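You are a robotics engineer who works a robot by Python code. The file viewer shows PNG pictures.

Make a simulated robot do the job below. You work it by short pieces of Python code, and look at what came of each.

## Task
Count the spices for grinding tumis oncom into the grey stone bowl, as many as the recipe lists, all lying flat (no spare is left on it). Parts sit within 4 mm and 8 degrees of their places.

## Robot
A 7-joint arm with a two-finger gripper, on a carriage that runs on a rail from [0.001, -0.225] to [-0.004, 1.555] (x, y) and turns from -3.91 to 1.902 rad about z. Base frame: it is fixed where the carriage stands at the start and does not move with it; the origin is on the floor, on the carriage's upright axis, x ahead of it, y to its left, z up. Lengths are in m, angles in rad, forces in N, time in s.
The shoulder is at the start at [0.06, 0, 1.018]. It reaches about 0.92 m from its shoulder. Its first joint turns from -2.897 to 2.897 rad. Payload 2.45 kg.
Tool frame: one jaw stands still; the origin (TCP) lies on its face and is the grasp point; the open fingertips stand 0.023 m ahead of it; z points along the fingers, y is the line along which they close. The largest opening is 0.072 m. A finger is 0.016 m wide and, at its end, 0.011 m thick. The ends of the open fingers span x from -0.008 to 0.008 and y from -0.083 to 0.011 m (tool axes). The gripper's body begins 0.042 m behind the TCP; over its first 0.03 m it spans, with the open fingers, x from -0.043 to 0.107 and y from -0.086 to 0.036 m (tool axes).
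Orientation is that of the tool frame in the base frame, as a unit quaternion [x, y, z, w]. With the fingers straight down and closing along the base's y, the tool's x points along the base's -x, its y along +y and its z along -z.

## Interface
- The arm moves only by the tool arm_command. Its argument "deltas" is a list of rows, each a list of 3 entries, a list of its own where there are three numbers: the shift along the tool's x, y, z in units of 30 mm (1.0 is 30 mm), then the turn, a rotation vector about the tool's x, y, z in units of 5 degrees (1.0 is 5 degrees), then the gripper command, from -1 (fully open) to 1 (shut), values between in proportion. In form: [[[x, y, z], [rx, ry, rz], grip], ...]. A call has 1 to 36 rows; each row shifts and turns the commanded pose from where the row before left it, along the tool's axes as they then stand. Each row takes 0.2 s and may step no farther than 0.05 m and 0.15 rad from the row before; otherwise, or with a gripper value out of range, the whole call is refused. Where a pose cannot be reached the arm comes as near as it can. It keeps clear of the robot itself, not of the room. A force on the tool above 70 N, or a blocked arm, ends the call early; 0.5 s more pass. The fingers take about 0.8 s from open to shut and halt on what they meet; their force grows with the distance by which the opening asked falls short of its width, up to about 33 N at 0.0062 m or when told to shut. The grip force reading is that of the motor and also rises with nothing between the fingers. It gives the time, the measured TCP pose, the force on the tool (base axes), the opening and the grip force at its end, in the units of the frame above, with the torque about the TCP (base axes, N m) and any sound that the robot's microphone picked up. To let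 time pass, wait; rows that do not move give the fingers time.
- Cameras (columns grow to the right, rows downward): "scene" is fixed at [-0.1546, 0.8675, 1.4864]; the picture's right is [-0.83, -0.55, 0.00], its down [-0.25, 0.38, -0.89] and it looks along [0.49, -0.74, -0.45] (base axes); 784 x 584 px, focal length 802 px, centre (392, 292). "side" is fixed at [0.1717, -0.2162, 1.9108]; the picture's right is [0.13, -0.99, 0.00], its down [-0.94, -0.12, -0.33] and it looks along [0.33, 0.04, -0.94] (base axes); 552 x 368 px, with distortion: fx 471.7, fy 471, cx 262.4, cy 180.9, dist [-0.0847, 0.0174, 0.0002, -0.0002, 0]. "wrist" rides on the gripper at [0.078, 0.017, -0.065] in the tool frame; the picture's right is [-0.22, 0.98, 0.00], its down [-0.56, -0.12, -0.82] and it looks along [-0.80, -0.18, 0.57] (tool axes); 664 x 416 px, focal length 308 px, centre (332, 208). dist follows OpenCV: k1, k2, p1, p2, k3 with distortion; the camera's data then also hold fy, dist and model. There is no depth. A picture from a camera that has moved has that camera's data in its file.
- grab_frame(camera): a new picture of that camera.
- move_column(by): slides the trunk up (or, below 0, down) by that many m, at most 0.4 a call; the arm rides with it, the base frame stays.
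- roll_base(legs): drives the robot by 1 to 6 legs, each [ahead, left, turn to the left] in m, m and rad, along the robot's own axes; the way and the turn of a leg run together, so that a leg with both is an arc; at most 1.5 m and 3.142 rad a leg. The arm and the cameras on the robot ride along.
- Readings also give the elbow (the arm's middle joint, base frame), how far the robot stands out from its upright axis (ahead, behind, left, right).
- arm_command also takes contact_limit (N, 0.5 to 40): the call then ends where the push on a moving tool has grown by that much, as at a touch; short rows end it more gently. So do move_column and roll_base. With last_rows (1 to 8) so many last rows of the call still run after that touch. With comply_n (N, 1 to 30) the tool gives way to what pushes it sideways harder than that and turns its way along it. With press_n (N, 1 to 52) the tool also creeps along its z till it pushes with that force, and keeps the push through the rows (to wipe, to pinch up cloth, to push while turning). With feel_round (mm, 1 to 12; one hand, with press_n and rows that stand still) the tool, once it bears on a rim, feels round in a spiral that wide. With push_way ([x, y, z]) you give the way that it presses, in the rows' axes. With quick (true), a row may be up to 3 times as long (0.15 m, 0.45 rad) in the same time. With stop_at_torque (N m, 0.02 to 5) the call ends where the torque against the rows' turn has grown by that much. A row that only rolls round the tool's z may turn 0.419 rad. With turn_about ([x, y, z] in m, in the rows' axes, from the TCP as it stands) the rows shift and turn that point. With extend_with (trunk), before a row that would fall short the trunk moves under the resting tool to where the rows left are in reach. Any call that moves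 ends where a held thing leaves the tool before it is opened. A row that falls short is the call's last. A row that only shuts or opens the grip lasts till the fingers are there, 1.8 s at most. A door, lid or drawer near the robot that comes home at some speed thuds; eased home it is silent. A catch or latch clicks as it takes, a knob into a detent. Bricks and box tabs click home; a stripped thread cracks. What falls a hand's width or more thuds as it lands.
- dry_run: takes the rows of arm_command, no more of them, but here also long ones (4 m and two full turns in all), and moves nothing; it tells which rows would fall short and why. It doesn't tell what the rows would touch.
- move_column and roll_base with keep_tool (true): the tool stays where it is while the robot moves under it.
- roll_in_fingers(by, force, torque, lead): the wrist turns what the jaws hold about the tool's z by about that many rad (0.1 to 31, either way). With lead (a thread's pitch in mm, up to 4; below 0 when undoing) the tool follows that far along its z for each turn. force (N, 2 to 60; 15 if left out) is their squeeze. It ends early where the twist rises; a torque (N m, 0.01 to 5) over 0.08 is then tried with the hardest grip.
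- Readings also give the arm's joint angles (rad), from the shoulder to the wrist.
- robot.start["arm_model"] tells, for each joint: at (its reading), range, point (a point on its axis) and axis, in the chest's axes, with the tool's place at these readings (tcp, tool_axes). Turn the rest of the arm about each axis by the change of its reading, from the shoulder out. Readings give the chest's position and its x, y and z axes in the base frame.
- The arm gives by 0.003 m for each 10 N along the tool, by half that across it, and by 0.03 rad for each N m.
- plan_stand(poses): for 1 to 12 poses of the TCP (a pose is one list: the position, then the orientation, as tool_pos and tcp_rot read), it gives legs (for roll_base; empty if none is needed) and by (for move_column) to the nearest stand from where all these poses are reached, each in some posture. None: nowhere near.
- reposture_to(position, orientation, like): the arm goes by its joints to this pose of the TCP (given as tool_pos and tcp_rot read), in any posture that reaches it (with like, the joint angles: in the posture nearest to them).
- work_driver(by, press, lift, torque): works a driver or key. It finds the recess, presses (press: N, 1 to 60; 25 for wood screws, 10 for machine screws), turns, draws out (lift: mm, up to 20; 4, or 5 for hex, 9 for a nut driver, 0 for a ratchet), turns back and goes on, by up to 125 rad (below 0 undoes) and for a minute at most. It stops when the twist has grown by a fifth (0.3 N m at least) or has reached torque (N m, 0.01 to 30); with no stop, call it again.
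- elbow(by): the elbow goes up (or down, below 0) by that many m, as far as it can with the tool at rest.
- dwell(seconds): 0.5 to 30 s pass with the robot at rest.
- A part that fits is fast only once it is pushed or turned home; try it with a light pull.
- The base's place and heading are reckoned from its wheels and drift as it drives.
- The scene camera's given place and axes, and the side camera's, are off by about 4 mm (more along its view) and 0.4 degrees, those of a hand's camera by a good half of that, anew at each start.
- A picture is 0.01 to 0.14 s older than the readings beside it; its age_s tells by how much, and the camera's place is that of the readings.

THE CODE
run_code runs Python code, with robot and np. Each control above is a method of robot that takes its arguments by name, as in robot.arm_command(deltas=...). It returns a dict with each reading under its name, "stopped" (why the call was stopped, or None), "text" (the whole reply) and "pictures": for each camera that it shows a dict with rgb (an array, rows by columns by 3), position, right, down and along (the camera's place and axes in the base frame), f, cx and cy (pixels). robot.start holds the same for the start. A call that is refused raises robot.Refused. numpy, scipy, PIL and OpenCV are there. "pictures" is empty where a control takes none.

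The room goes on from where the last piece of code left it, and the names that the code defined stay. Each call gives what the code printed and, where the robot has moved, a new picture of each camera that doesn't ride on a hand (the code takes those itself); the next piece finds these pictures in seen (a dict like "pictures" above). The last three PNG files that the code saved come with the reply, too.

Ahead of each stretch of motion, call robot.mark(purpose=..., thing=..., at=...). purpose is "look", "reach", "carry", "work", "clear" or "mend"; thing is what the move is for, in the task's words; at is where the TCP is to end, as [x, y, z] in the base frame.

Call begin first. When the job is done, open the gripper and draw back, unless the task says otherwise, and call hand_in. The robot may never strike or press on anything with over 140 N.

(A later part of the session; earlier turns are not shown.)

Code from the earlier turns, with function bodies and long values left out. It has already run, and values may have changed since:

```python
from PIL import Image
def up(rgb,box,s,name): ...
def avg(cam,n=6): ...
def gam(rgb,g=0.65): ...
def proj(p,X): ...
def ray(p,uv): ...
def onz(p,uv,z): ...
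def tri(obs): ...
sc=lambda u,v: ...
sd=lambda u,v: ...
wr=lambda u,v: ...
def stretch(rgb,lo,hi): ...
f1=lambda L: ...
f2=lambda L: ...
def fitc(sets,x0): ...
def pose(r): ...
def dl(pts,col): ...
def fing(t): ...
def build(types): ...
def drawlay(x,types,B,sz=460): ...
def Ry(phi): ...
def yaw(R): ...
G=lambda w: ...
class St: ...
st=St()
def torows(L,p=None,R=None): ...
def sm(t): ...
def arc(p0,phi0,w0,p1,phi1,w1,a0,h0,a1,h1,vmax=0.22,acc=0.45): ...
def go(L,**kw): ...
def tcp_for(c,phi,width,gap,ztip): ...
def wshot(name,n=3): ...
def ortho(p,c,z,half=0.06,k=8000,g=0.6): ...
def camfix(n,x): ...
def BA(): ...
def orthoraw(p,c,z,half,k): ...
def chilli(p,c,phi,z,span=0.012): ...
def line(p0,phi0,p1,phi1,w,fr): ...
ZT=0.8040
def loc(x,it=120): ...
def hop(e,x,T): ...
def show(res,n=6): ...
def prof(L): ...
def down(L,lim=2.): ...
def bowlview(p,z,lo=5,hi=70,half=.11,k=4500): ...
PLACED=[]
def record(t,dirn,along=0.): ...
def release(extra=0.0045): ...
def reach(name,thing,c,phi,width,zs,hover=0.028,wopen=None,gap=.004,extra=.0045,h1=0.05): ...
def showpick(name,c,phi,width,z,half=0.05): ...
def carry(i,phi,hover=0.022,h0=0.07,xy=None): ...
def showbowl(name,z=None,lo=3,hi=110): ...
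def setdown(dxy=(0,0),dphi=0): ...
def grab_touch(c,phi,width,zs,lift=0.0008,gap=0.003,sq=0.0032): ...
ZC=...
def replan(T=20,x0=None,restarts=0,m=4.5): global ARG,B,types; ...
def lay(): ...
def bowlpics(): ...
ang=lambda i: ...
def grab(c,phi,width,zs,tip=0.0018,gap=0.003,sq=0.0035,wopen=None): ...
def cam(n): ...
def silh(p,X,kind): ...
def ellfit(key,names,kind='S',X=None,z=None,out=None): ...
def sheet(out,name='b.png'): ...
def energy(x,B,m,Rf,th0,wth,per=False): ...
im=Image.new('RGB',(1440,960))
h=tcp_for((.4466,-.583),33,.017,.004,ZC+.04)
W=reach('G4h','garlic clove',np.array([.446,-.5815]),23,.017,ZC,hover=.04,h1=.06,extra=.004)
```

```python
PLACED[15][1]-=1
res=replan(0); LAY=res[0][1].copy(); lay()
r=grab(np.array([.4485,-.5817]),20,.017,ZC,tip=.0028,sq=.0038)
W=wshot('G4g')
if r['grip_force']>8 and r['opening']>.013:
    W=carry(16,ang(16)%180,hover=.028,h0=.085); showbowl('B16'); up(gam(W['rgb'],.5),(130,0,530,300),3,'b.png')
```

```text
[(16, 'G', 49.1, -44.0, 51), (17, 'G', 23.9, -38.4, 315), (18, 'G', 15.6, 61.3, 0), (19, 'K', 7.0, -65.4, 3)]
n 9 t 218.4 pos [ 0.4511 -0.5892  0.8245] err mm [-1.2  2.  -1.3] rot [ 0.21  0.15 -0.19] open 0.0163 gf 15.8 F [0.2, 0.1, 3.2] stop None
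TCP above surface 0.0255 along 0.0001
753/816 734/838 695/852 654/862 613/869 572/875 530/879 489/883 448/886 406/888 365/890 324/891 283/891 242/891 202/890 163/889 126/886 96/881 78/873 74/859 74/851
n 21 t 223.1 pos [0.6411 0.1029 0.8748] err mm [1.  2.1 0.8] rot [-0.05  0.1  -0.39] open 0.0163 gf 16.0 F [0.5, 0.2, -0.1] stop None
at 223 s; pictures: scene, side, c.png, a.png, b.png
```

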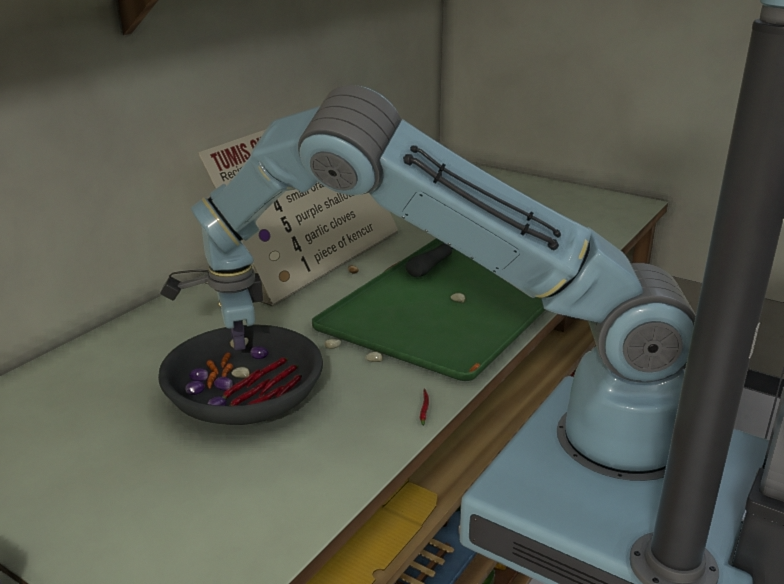

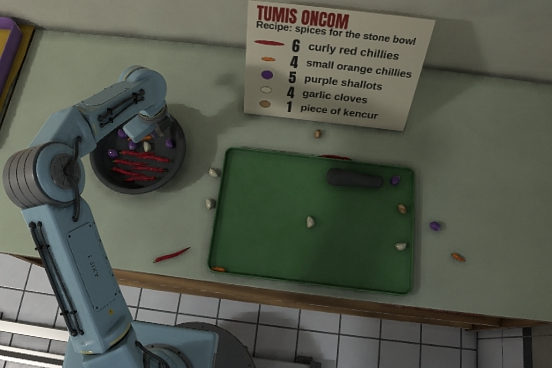

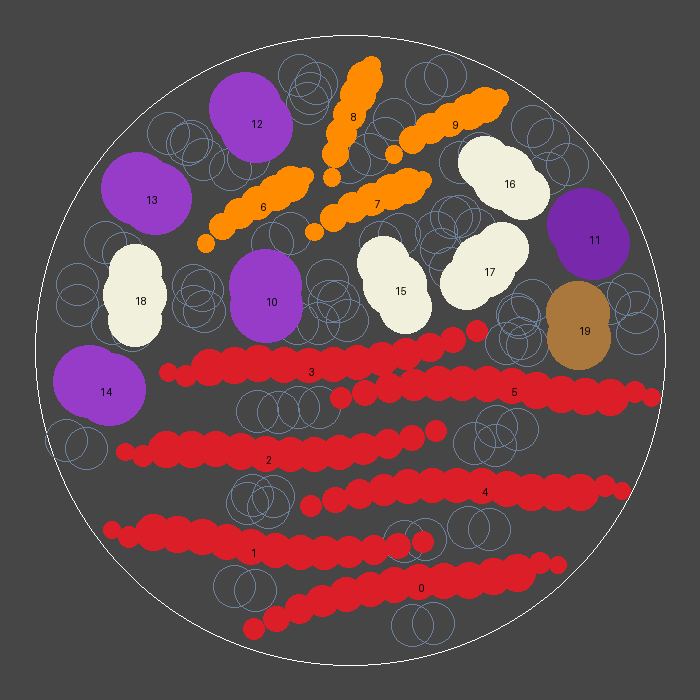

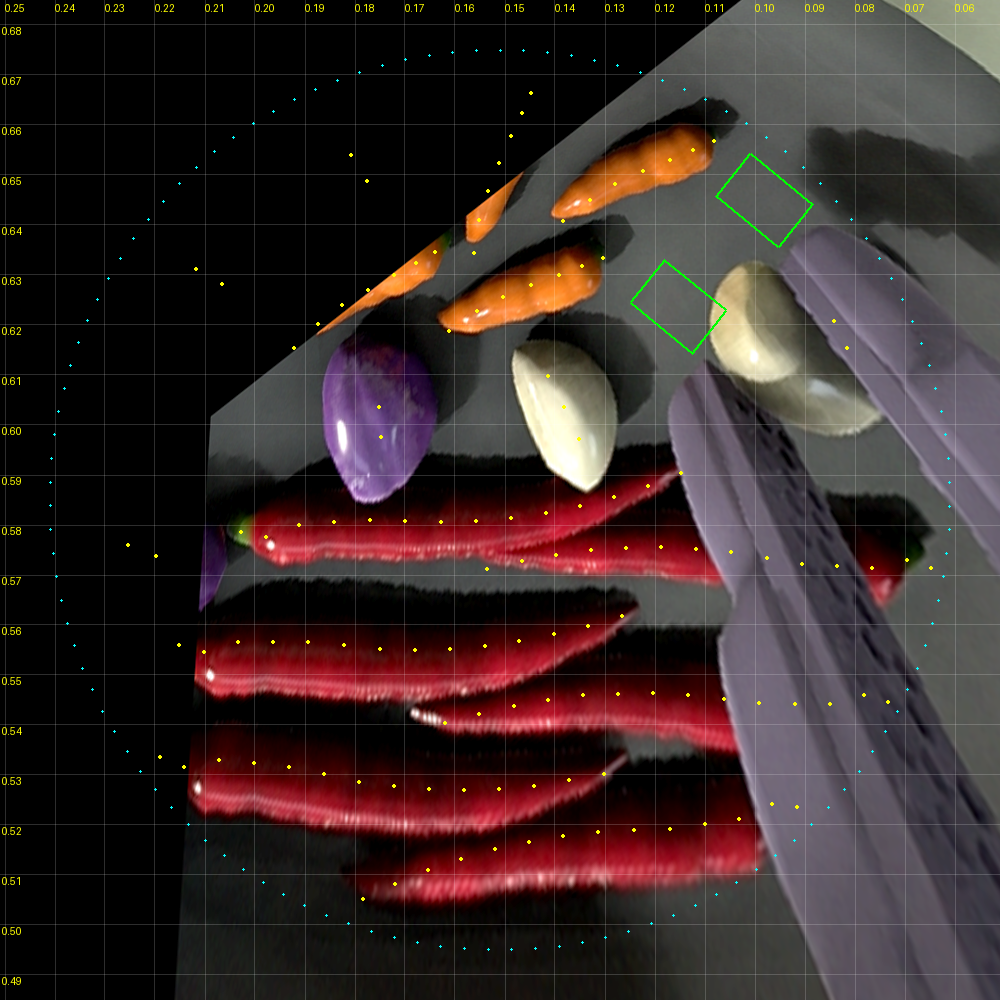

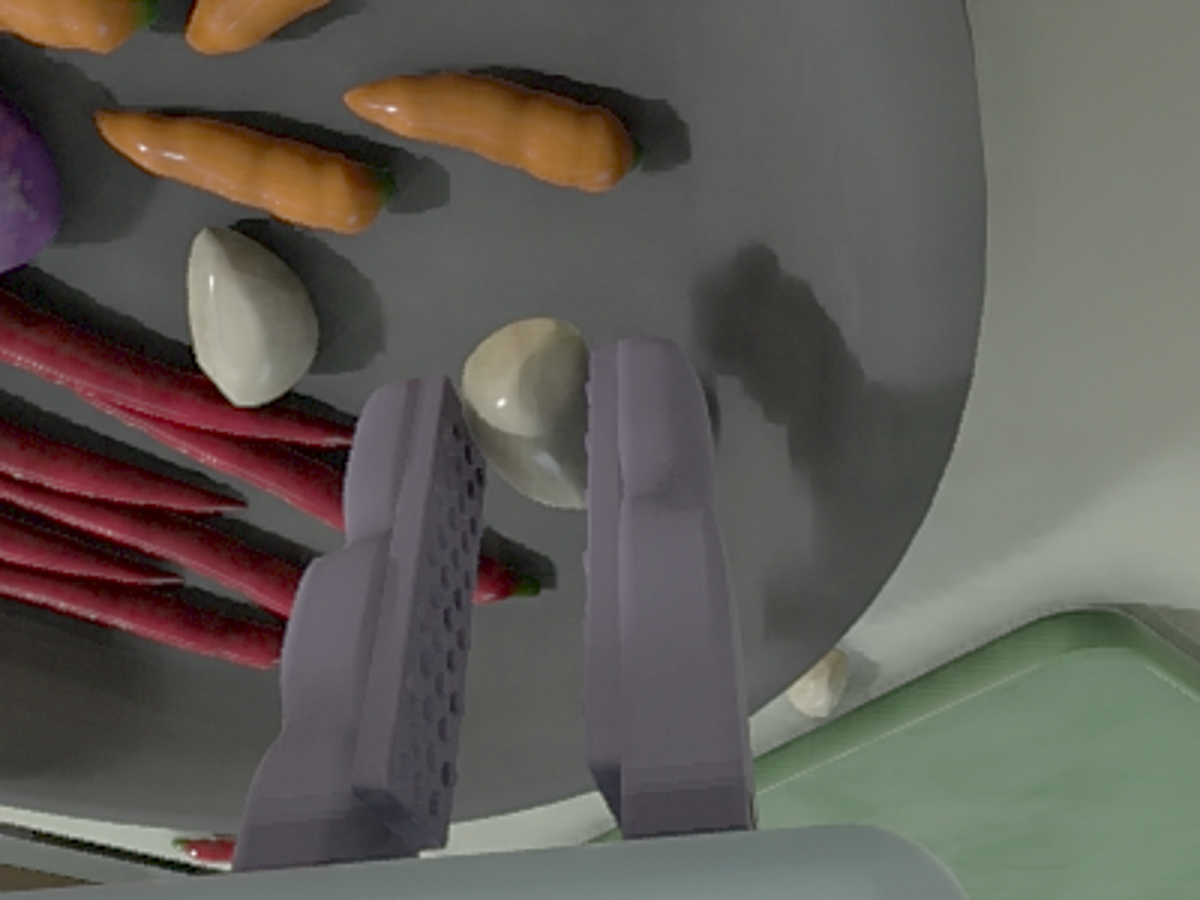

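```python
ok=setdown((-.3,-.6))
if ok:
    record('G',1,st.along+.001); wshot('B16d')
    W=reach('G3h','garlic clove',np.array([.4325,-.509]),104,.017,ZT,hover=.04,extra=.004)
    showpick('G3h',np.array([.4325,-.509]),104,.017,ZT+.006); bowlpics()
```

```text
n 12 t 225.2 pos [0.6406 0.1005 0.8474] err mm [1.  1.  6.3] rot [-0.05  0.1  -0.39] open 0.0163 gf 15.8 F [-0.4, 0.6, 0.4] stop stopped in row 8: the force on the tool changed by as much as was asked; the commanded pose now lies on the row's line, as far along as the tool got
touch height vs expected (mm) 0.9 moment [-0.01, 0.02, -0.02]
placed 17 G [ 49.7 -44.3] 51
76/840 81/865 108/875 143/880 181/884 220/886 260/887 301/888 342/888 384/888 425/887 467/885 508/883 550/880 591/875 629/869 656/862 672/852 672/843
n 3 t 226.2 pos [0.6422 0.0983 0.8509] err mm [ 1.2 -0.1  1.5] rot [-0.05  0.1  -0.39] open 0.0203 gf 0.1 F [0.0, -0.3, -0.1] stop None
n 19 t 230.4 pos [ 0.4406 -0.5036  0.8686] err mm [-3.5  3.2  2.1] rot [ 0.02 -0.16 -0.44] open 0.0325 gf 0.0 F [-0.4, 0.5, 0.7] stop None
at 230 s; pictures: scene, side, a.png, b.png
```

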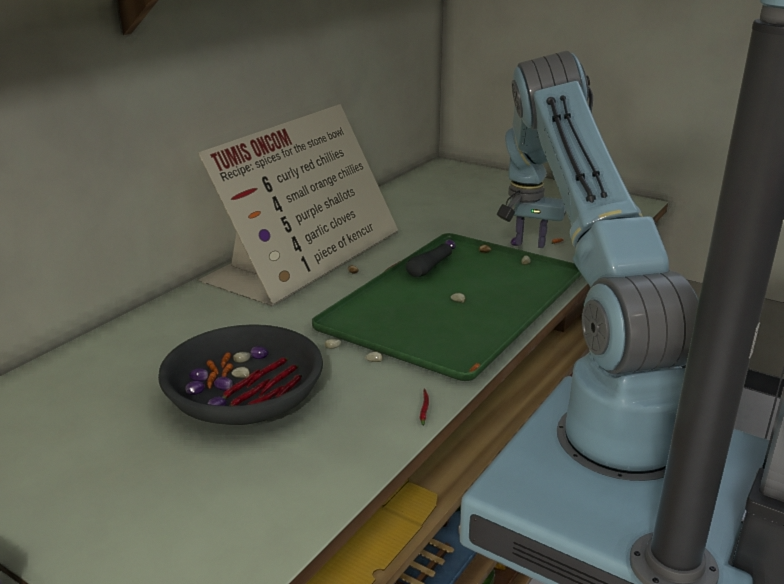

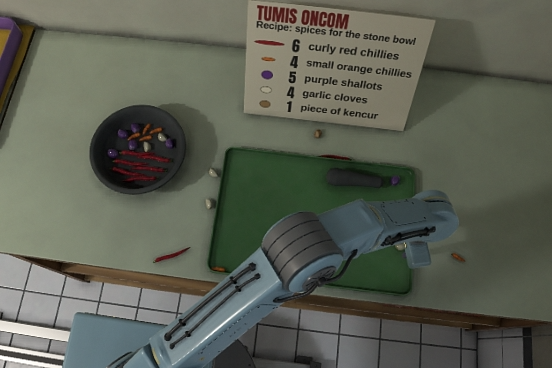

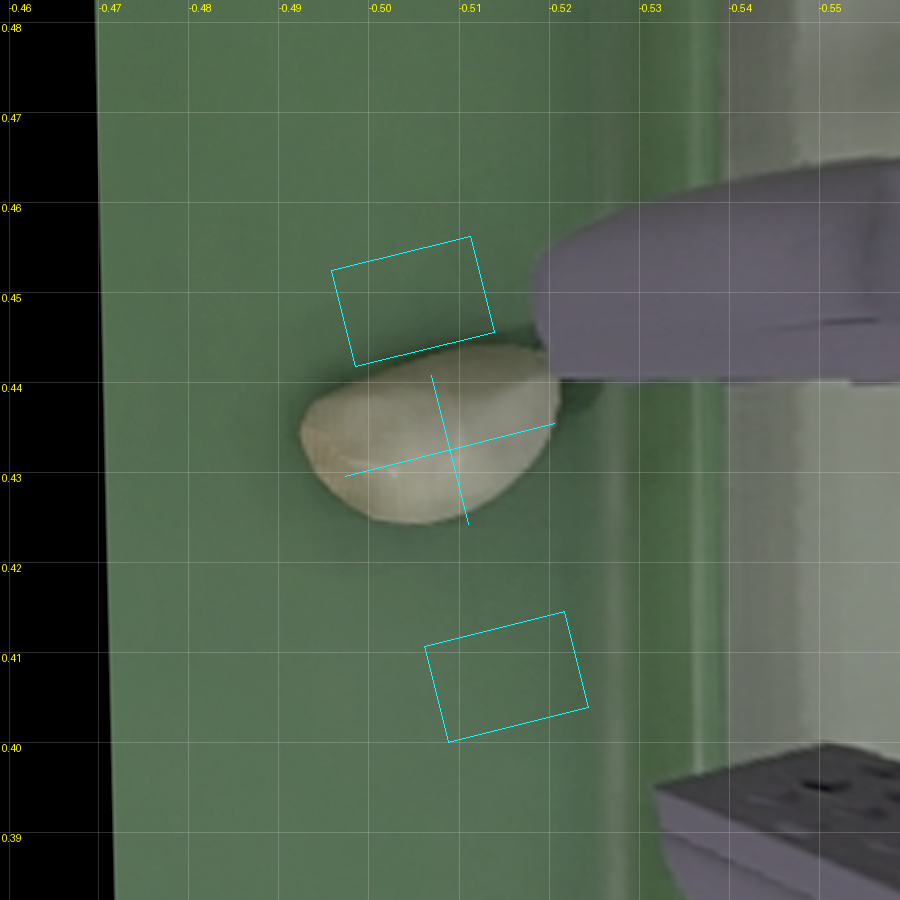

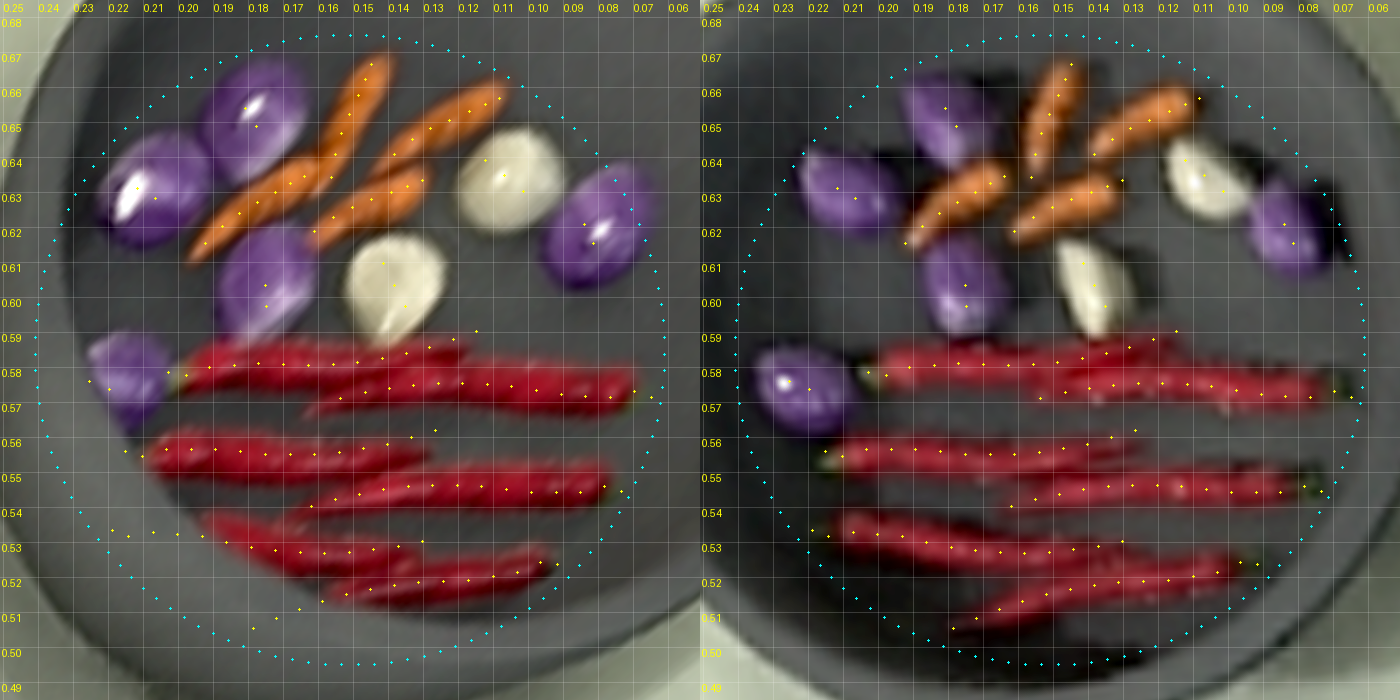

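```python
PLACED[16][1]-=1; PLACED[16][2]-=.5
res=replan(0); LAY=res[0][1].copy(); lay()
r=grab(np.array([.434,-.507]),106,.017,ZT,tip=.0026,sq=.0038,wopen=.028)
W=wshot('G3g')
if r['grip_force']>8 and r['opening']>.013:
    W=carry(17,ang(17)%180,hover=.03); showbowl('B17'); up(gam(W['rgb'],.5),(130,0,530,300),3,'b.png')
```

```text
[(17, 'G', 23.9, -38.4, 314), (18, 'G', 15.6, 61.3, 0), (19, 'K', 7.0, -65.4, 3)]
n 9 t 232.5 pos [ 0.4409 -0.5047  0.8315] err mm [-2.8  1.7  2.9] rot [ 0.   0.  -0.4] open 0.0162 gf 16.2 F [-0.1, 0.2, 0.8] stop None
TCP above surface 0.0275 along -0.0004
672/819 649/839 609/852 568/861 526/868 484/874 442/878 400/882 358/885 316/887 274/889 232/890 190/890 148/889 108/887 73/883 50/877 44/863 44/855
n 19 t 236.8 pos [0.616 0.119 0.881] err mm [1.8 1.1 3. ] rot [ 0.    0.   -0.55] open 0.0162 gf 16.3 F [-0.2, -0.1, 0.9] stop None
at 237 s; pictures: scene, side, c.png, a.png, b.png
```

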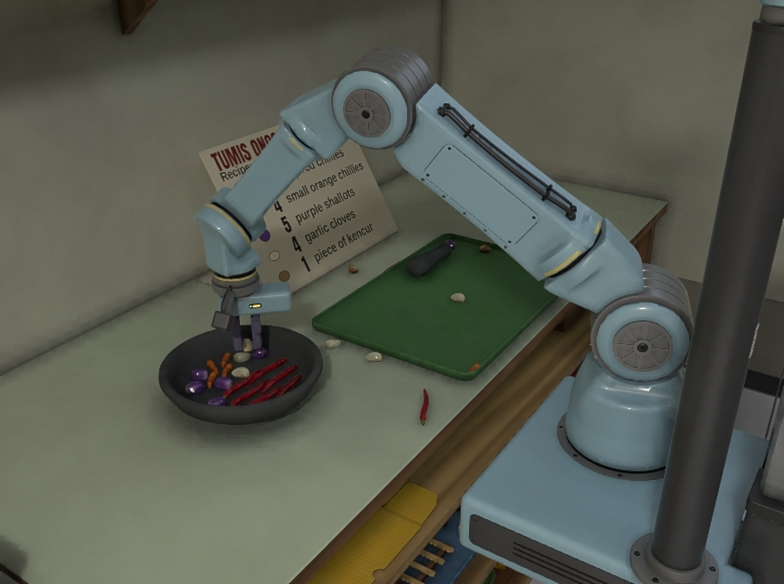

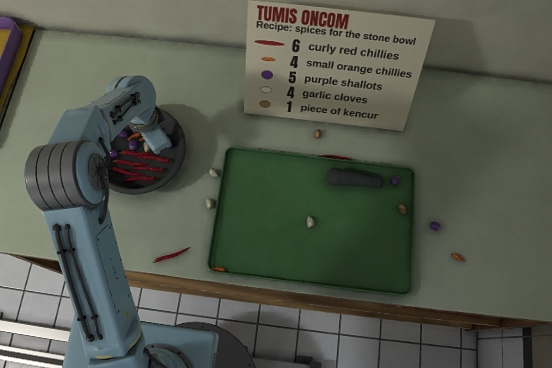

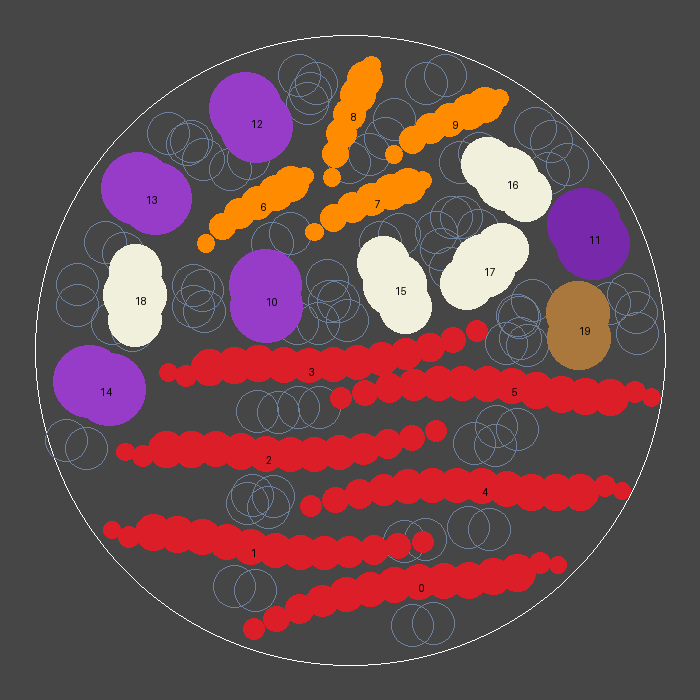

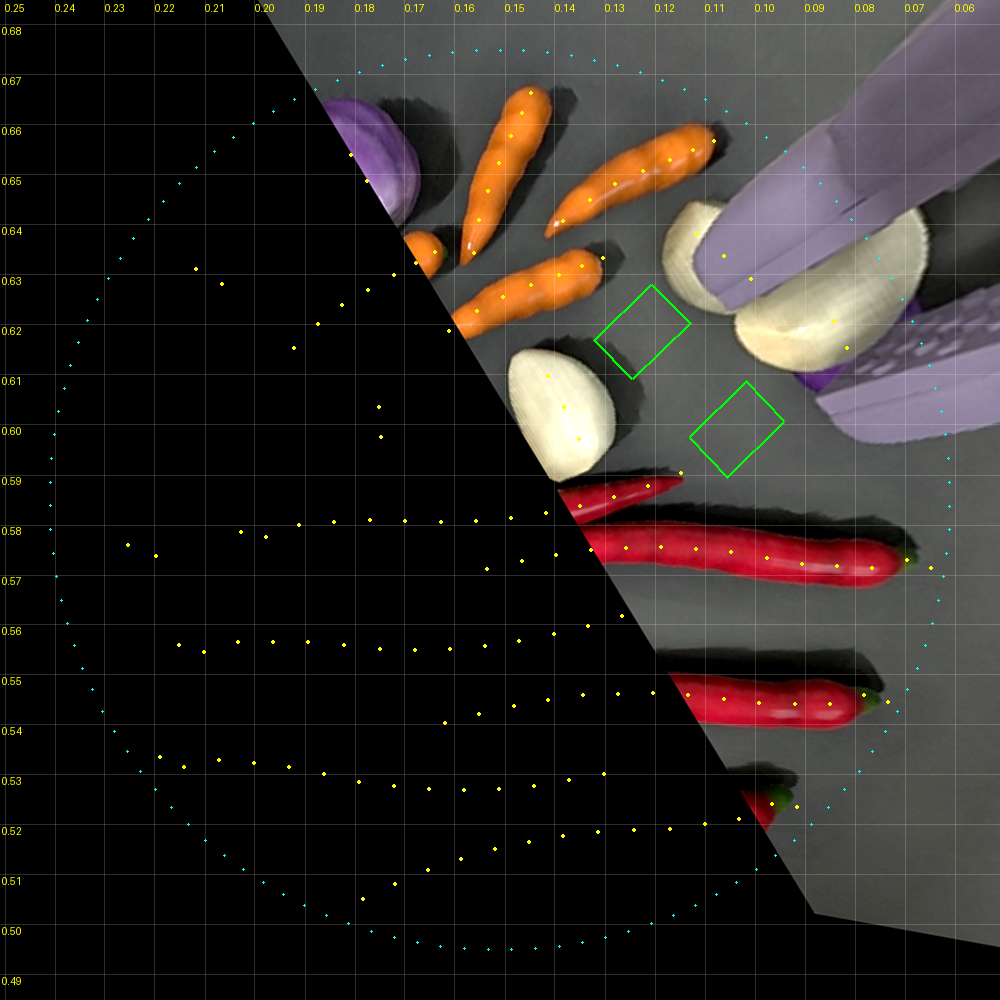

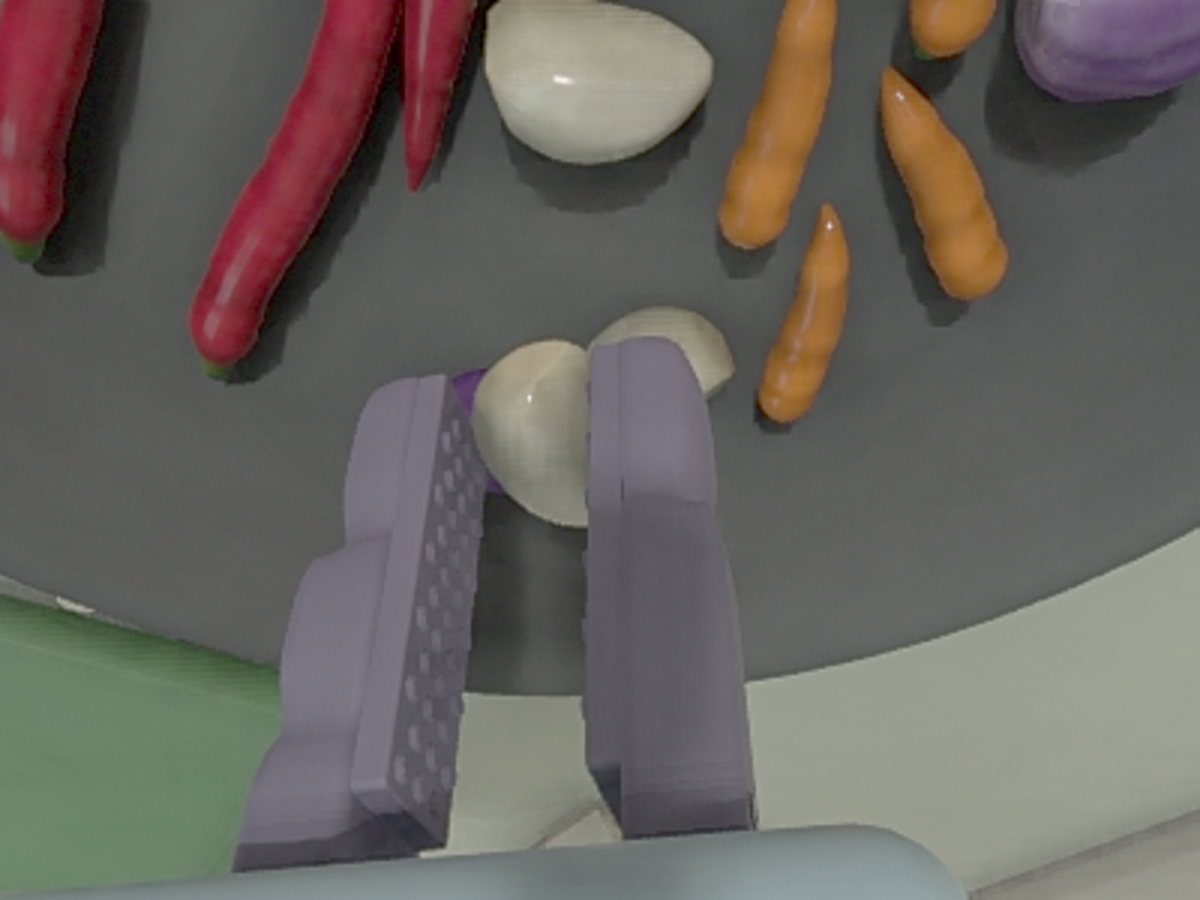

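```python
ok=setdown((-2,-.3))
if ok:
    record('G',1,st.along); wshot('B17d')
    W=reach('G1h','garlic clove',np.array([.4652,-.2895]),184,.017,ZT,hover=.04,extra=.004)
    showpick('G1h',np.array([.4652,-.2895]),184,.017,ZT+.006); bowlpics()
```

```text
n 12 t 239.8 pos [0.613  0.1173 0.849 ] err mm [ 1.5 -0.2  5.9] rot [ 0.   0.  -0.4] open 0.0162 gf 16.3 F [0.1, 0.4, -0.2] stop stopped in row 12: the force on the tool changed by as much as was asked; the commanded pose now lies on the row's line, as far along as the tool got
touch height vs expected (mm) 0.5 moment [0.0, -0.02, 0.03]
placed 18 G [ 22.1 -39.8] 134
42/842 47/868 79/880 118/885 159/888 200/889 240/889 281/887 323/885 365/880 403/873 431/864 445/852 445/843
n 3 t 241.1 pos [0.6138 0.1191 0.8498] err mm [ 1.   0.4 -1.2] rot [ 0.   0.  -0.4] open 0.0206 gf 0.1 F [0.0, -0.3, 0.4] stop None
n 14 t 244.4 pos [ 0.4611 -0.2774  0.8673] err mm [-2.7  0.4  0.8] rot [ 0.01 -0.34 -0.1 ] open 0.0326 gf 0.2 F [0.5, -0.6, 0.3] stop None
at 244 s; pictures: scene, side, a.png, b.png
```

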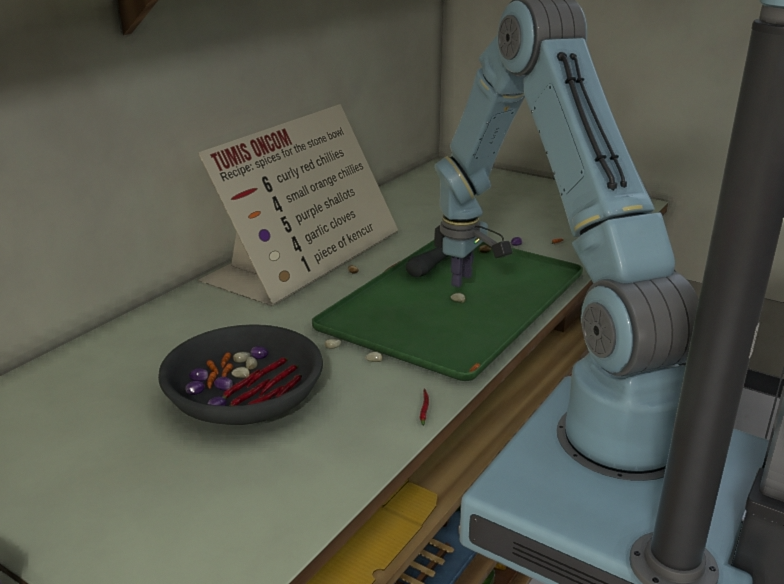

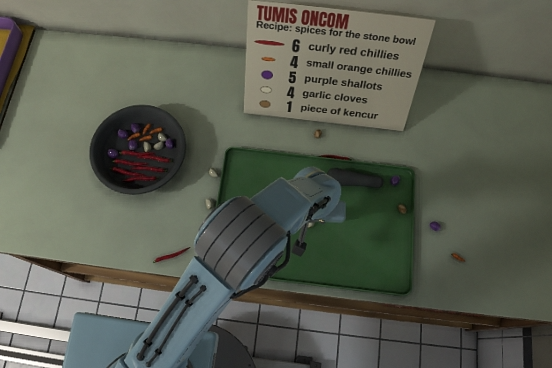

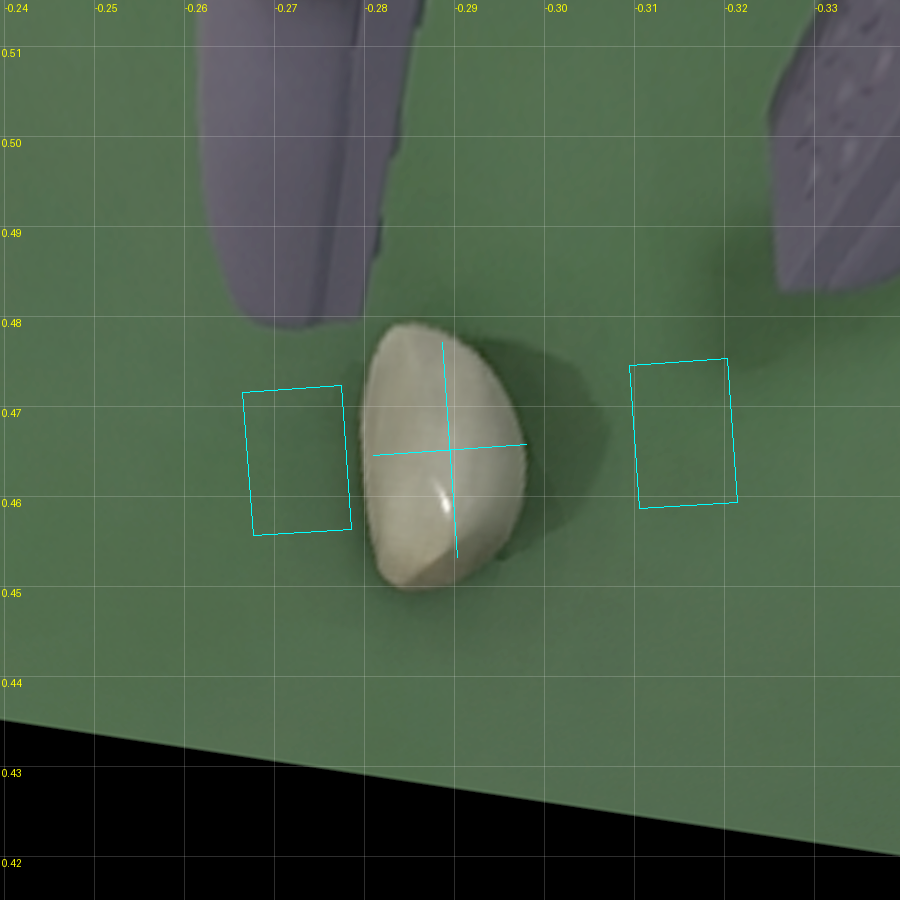

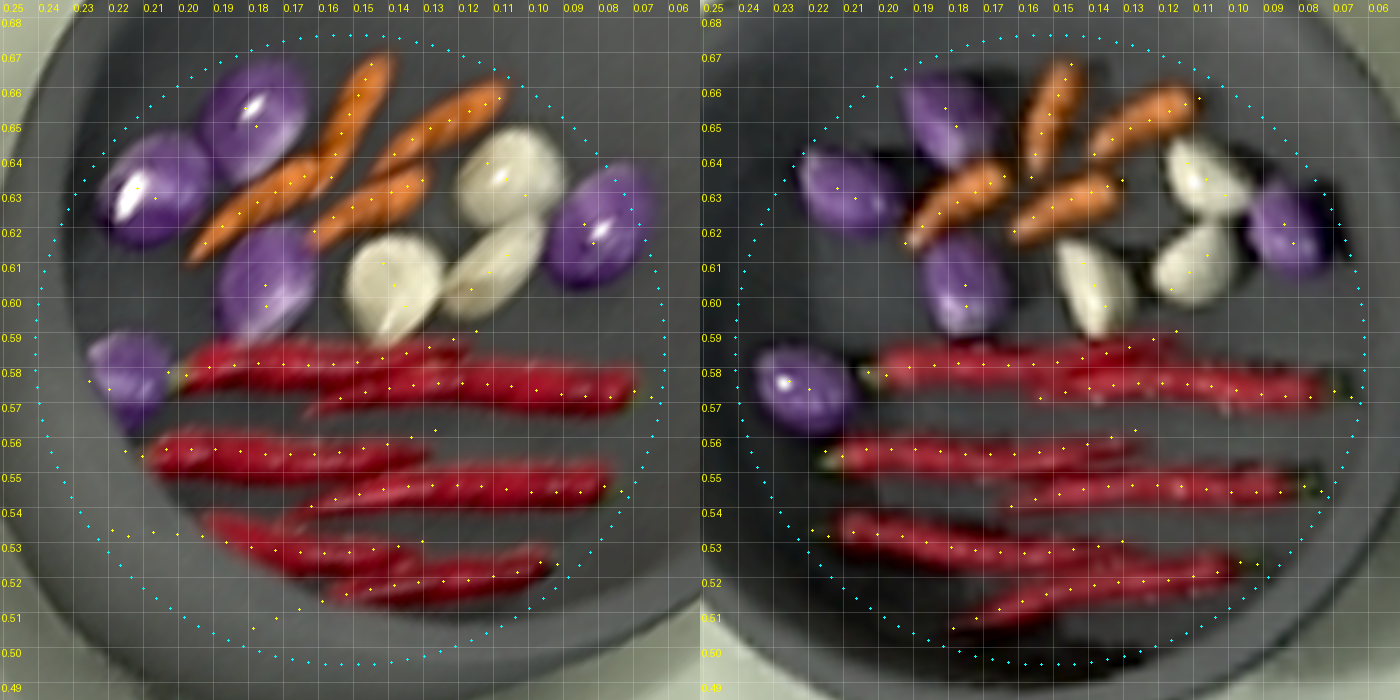

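```python
r=grab(np.array([.4646,-.2888]),182,.017,ZT,tip=.0026,sq=.0038)
W=wshot('G1g')
if r['grip_force']>8 and r['opening']>.013:
    W=carry(18,172,hover=.032,xy=(17.5,60)); showbowl('B18'); up(gam(W['rgb'],.5),(130,0,530,300),3,'b.png')
```

```text
n 9 t 246.4 pos [ 0.4633 -0.2799  0.8292] err mm [-1.9  0.6 -0. ] rot [ 0.   -0.23 -0.05] open 0.0169 gf 19.8 F [-0.4, 0.9, 0.3] stop None
TCP above surface 0.0252 along -0.001
447/820 426/841 387/856 346/865 304/873 262/878 220/882 177/885 135/887 93/888 50/888 8/886 30/882 58/876 70/863 70/854
n 16 t 249.9 pos [0.6043 0.2211 0.8756] err mm [ 2.1  2.  -2.1] rot [ 0.12  0.11 -0.02] open 0.0169 gf 20.0 F [0.4, -0.5, 0.4] stop None
at 250 s; pictures: scene, side, a.png, b.png
```

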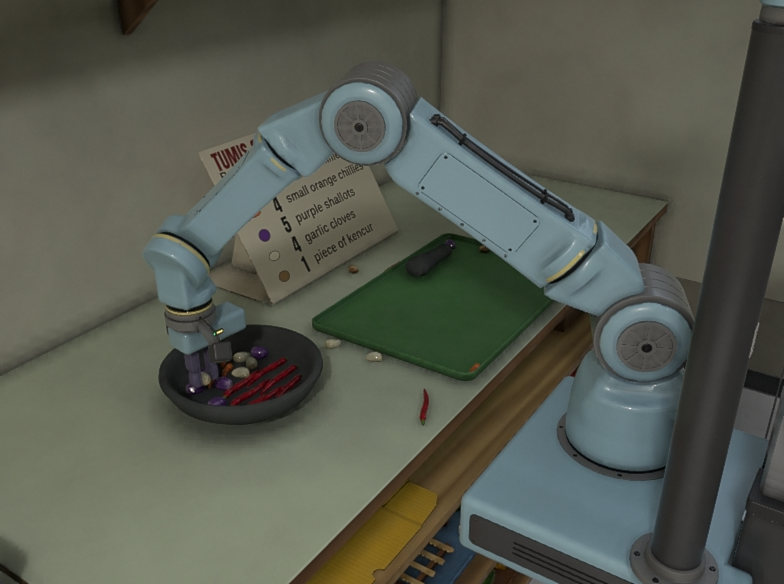

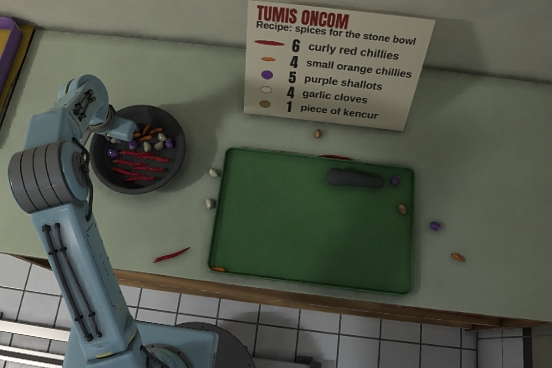

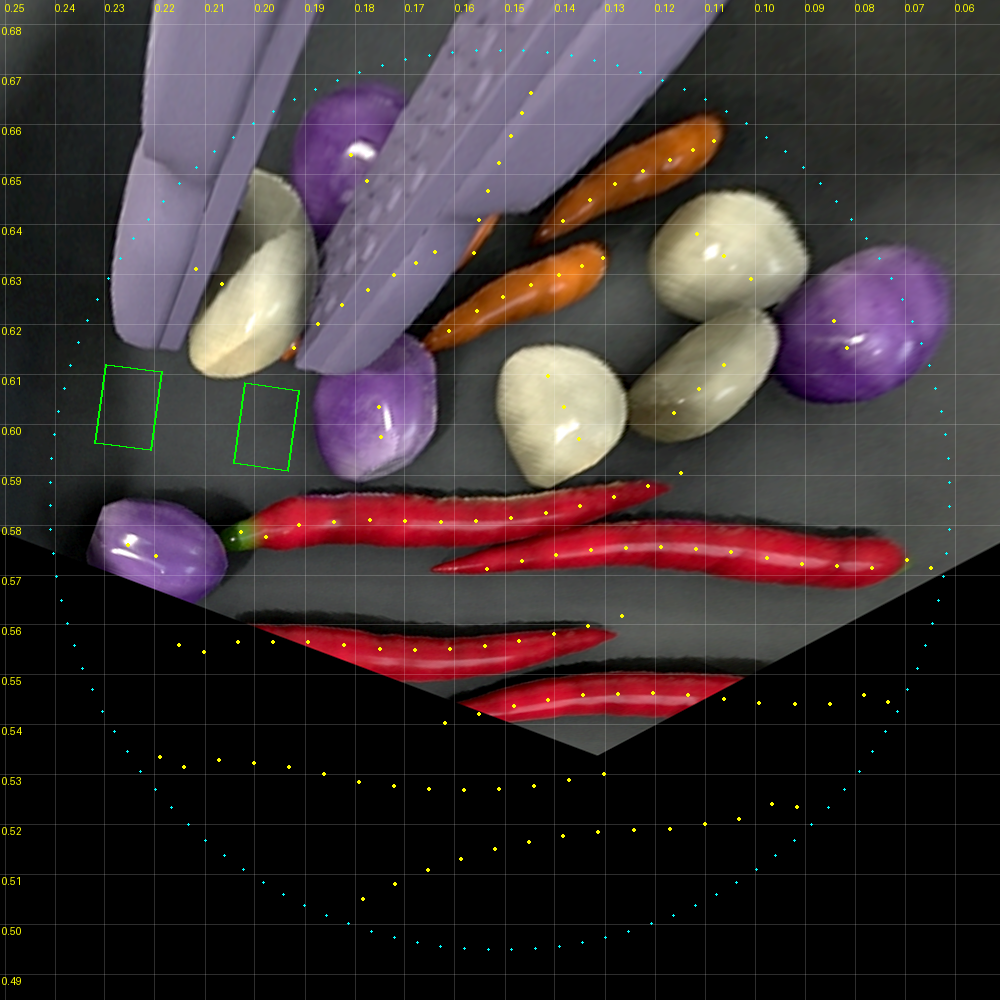

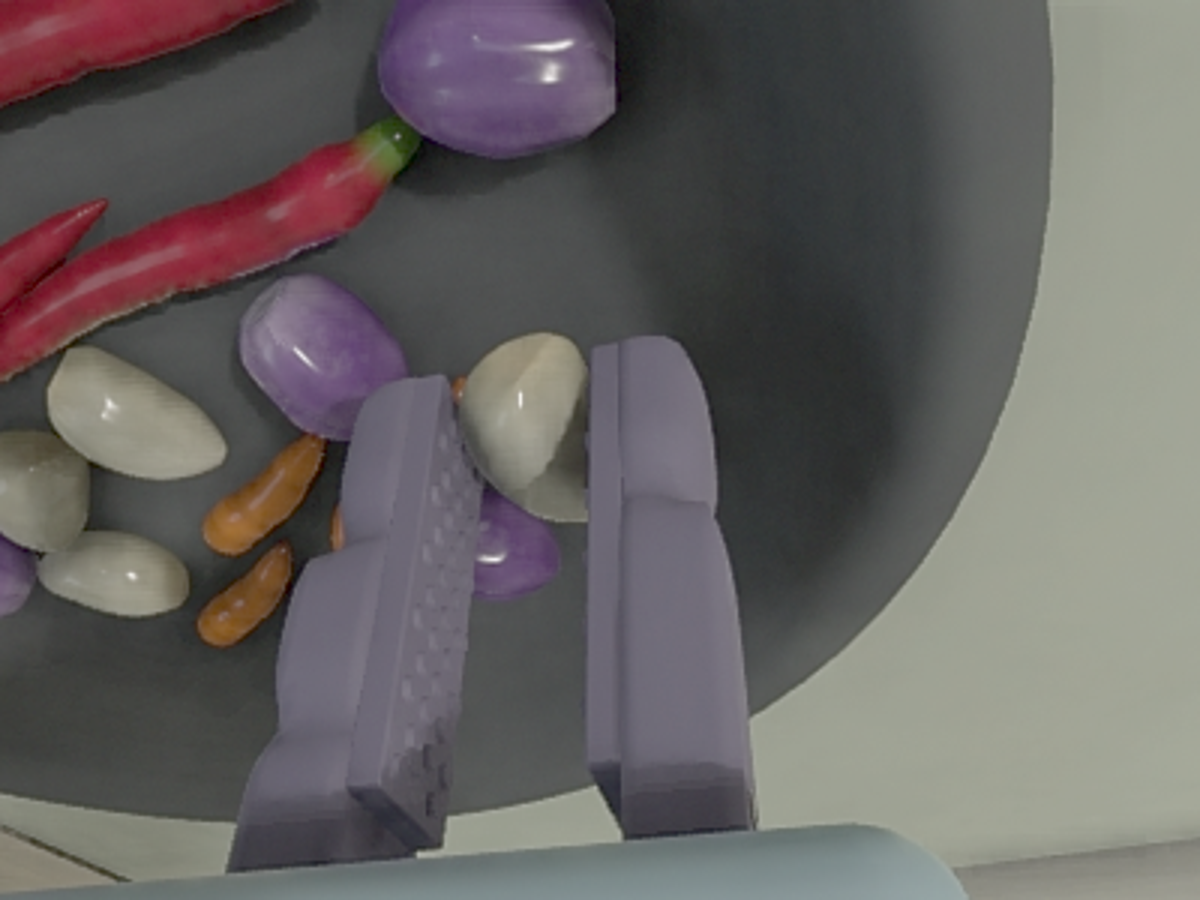

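```python
ok=setdown((0,1.2))
if ok:
    record('G',1,st.along); wshot('B18d')
    h=tcp_for((.703,-.2865),175,.018,.004,ZC+.04); d_=robot.dry_run(deltas=torows(arc(st.p,st.phi,st.w,h,175,.032,.03,.045,.006,.05)+[(h-[0,0,.04],175,.032)]))['text']; print(d_)
    if d_.startswith('every'):
        W=reach('K2h','piece of kencur',np.array([.703,-.2865]),175,.0185,ZC,hover=.04,extra=.004)
        showpick('K2h',np.array([.703,-.2865]),175,.0185,ZC+.007); bowlpics()
```

```text
n 12 t 252.4 pos [0.604  0.2199 0.8457] err mm [2.5 0.3 4.9] rot [ 0.    0.   -0.02] open 0.0169 gf 20.0 F [0.6, 0.3, -0.8] stop stopped in row 9: the force on the tool changed by as much as was asked; the commanded pose now lies on the row's line, as far along as the tool got
touch height vs expected (mm) -0.5 moment [0.04, -0.02, 0.01]
placed 19 G [18.8 60. ] 172
every row is in reach
72/838 63/864 34/875 39/880 74/883 113/884 154/885 195/885 237/883 278/881 320/878 362/873 399/866 426/858 440/847 441/838
n 3 t 253.6 pos [0.6023 0.2216 0.8472] err mm [ 0.6  0.2 -0.5] rot [ 0.    0.   -0.02] open 0.0216 gf 0.1 F [0.9, 0.5, -0.2] stop None
n 16 t 257.3 pos [ 0.7011 -0.2735  0.8599] err mm [-2.6  0.6 -1.6] rot [ 0.    0.   -0.39] open 0.0334 gf 0.0 F [-0.9, 0.5, -0.1] stop None
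at 257 s; pictures: scene, side, a.png, b.png
```

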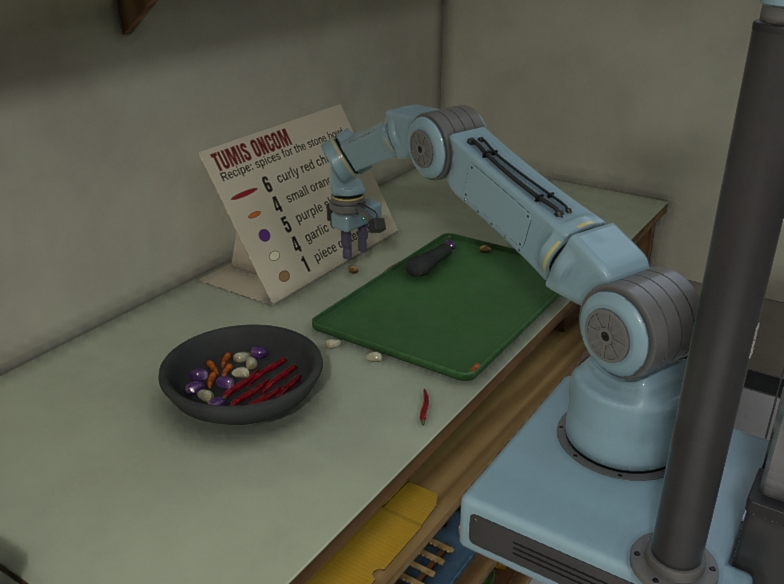

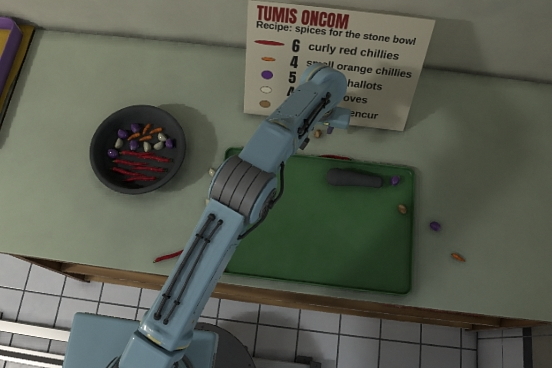

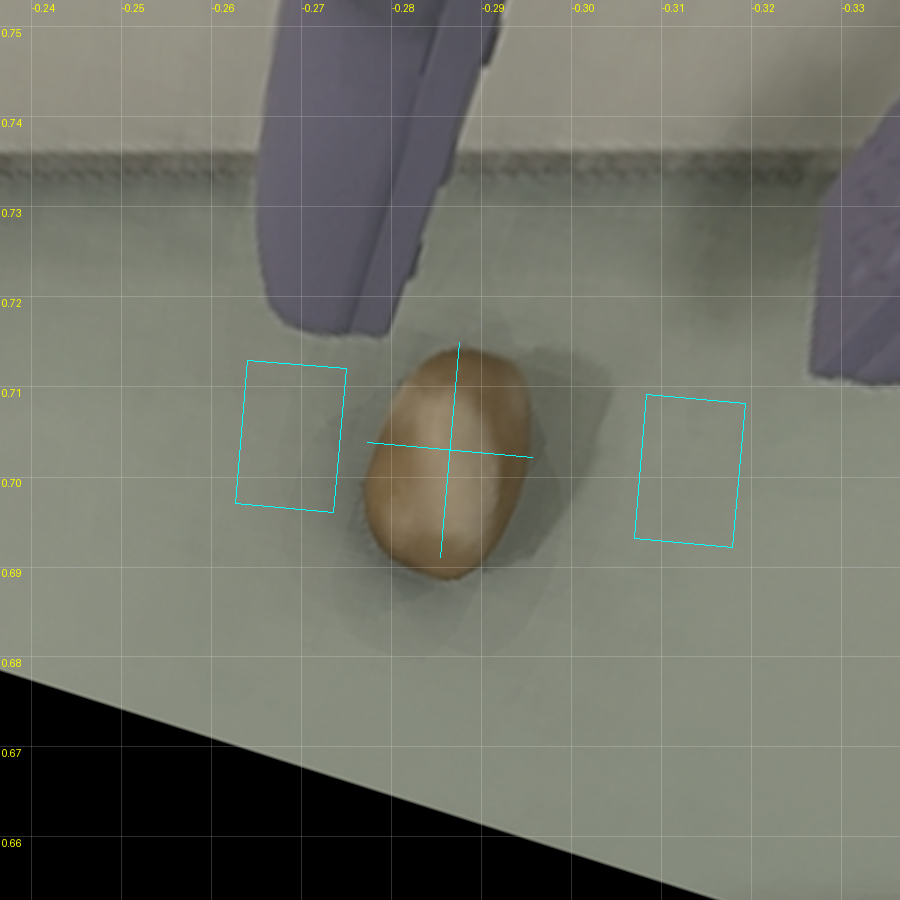

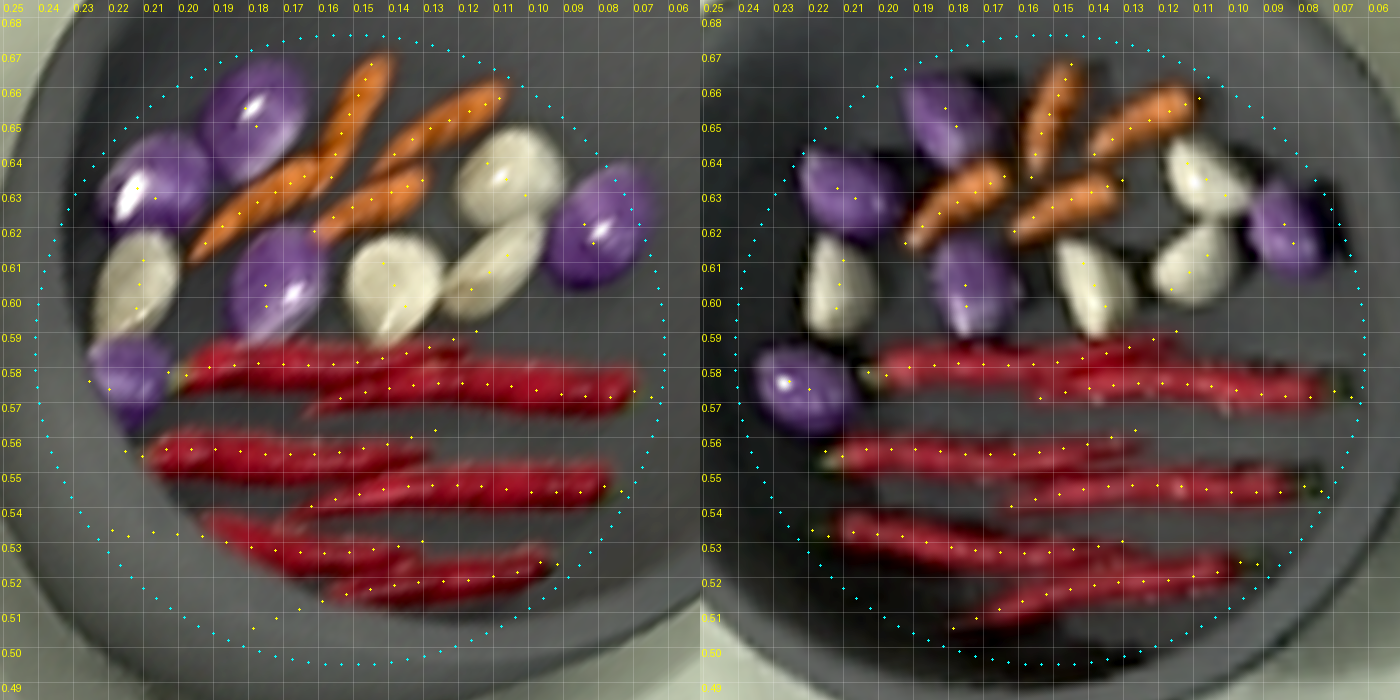

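```python
PLACED[10][2]-=3
r=grab(np.array([.7013,-.2862]),167,.0173,ZC,tip=.003,sq=.0038)
W=wshot('K2g')
if r['grip_force']>8 and r['opening']>.013:
    W=carry(19,186,hover=.034,h0=.085,xy=(7,-65.3)); showbowl('B19'); up(gam(W['rgb'],.5),(130,0,530,300),3,'b.png')
```

```text
n 9 t 259.7 pos [ 0.7023 -0.2782  0.8253] err mm [-1.8 -0.2 -0.5] rot [ 0.01  0.11 -0.33] open 0.0161 gf 14.9 F [0.2, 0.0, -0.2] stop None
TCP above surface 0.0263 along -0.0009
445/817 428/843 391/862 350/874 308/882 265/888 223/891 180/892 137/891 98/887 70/879 58/866 58/857
n 13 t 262.7 pos [0.5893 0.0919 0.8823] err mm [-0.5 -1.3  1.5] rot [-0.12  0.11 -0.38] open 0.0161 gf 14.6 F [-0.6, 0.3, -0.9] stop None
at 263 s; pictures: scene, side, a.png, b.png
```

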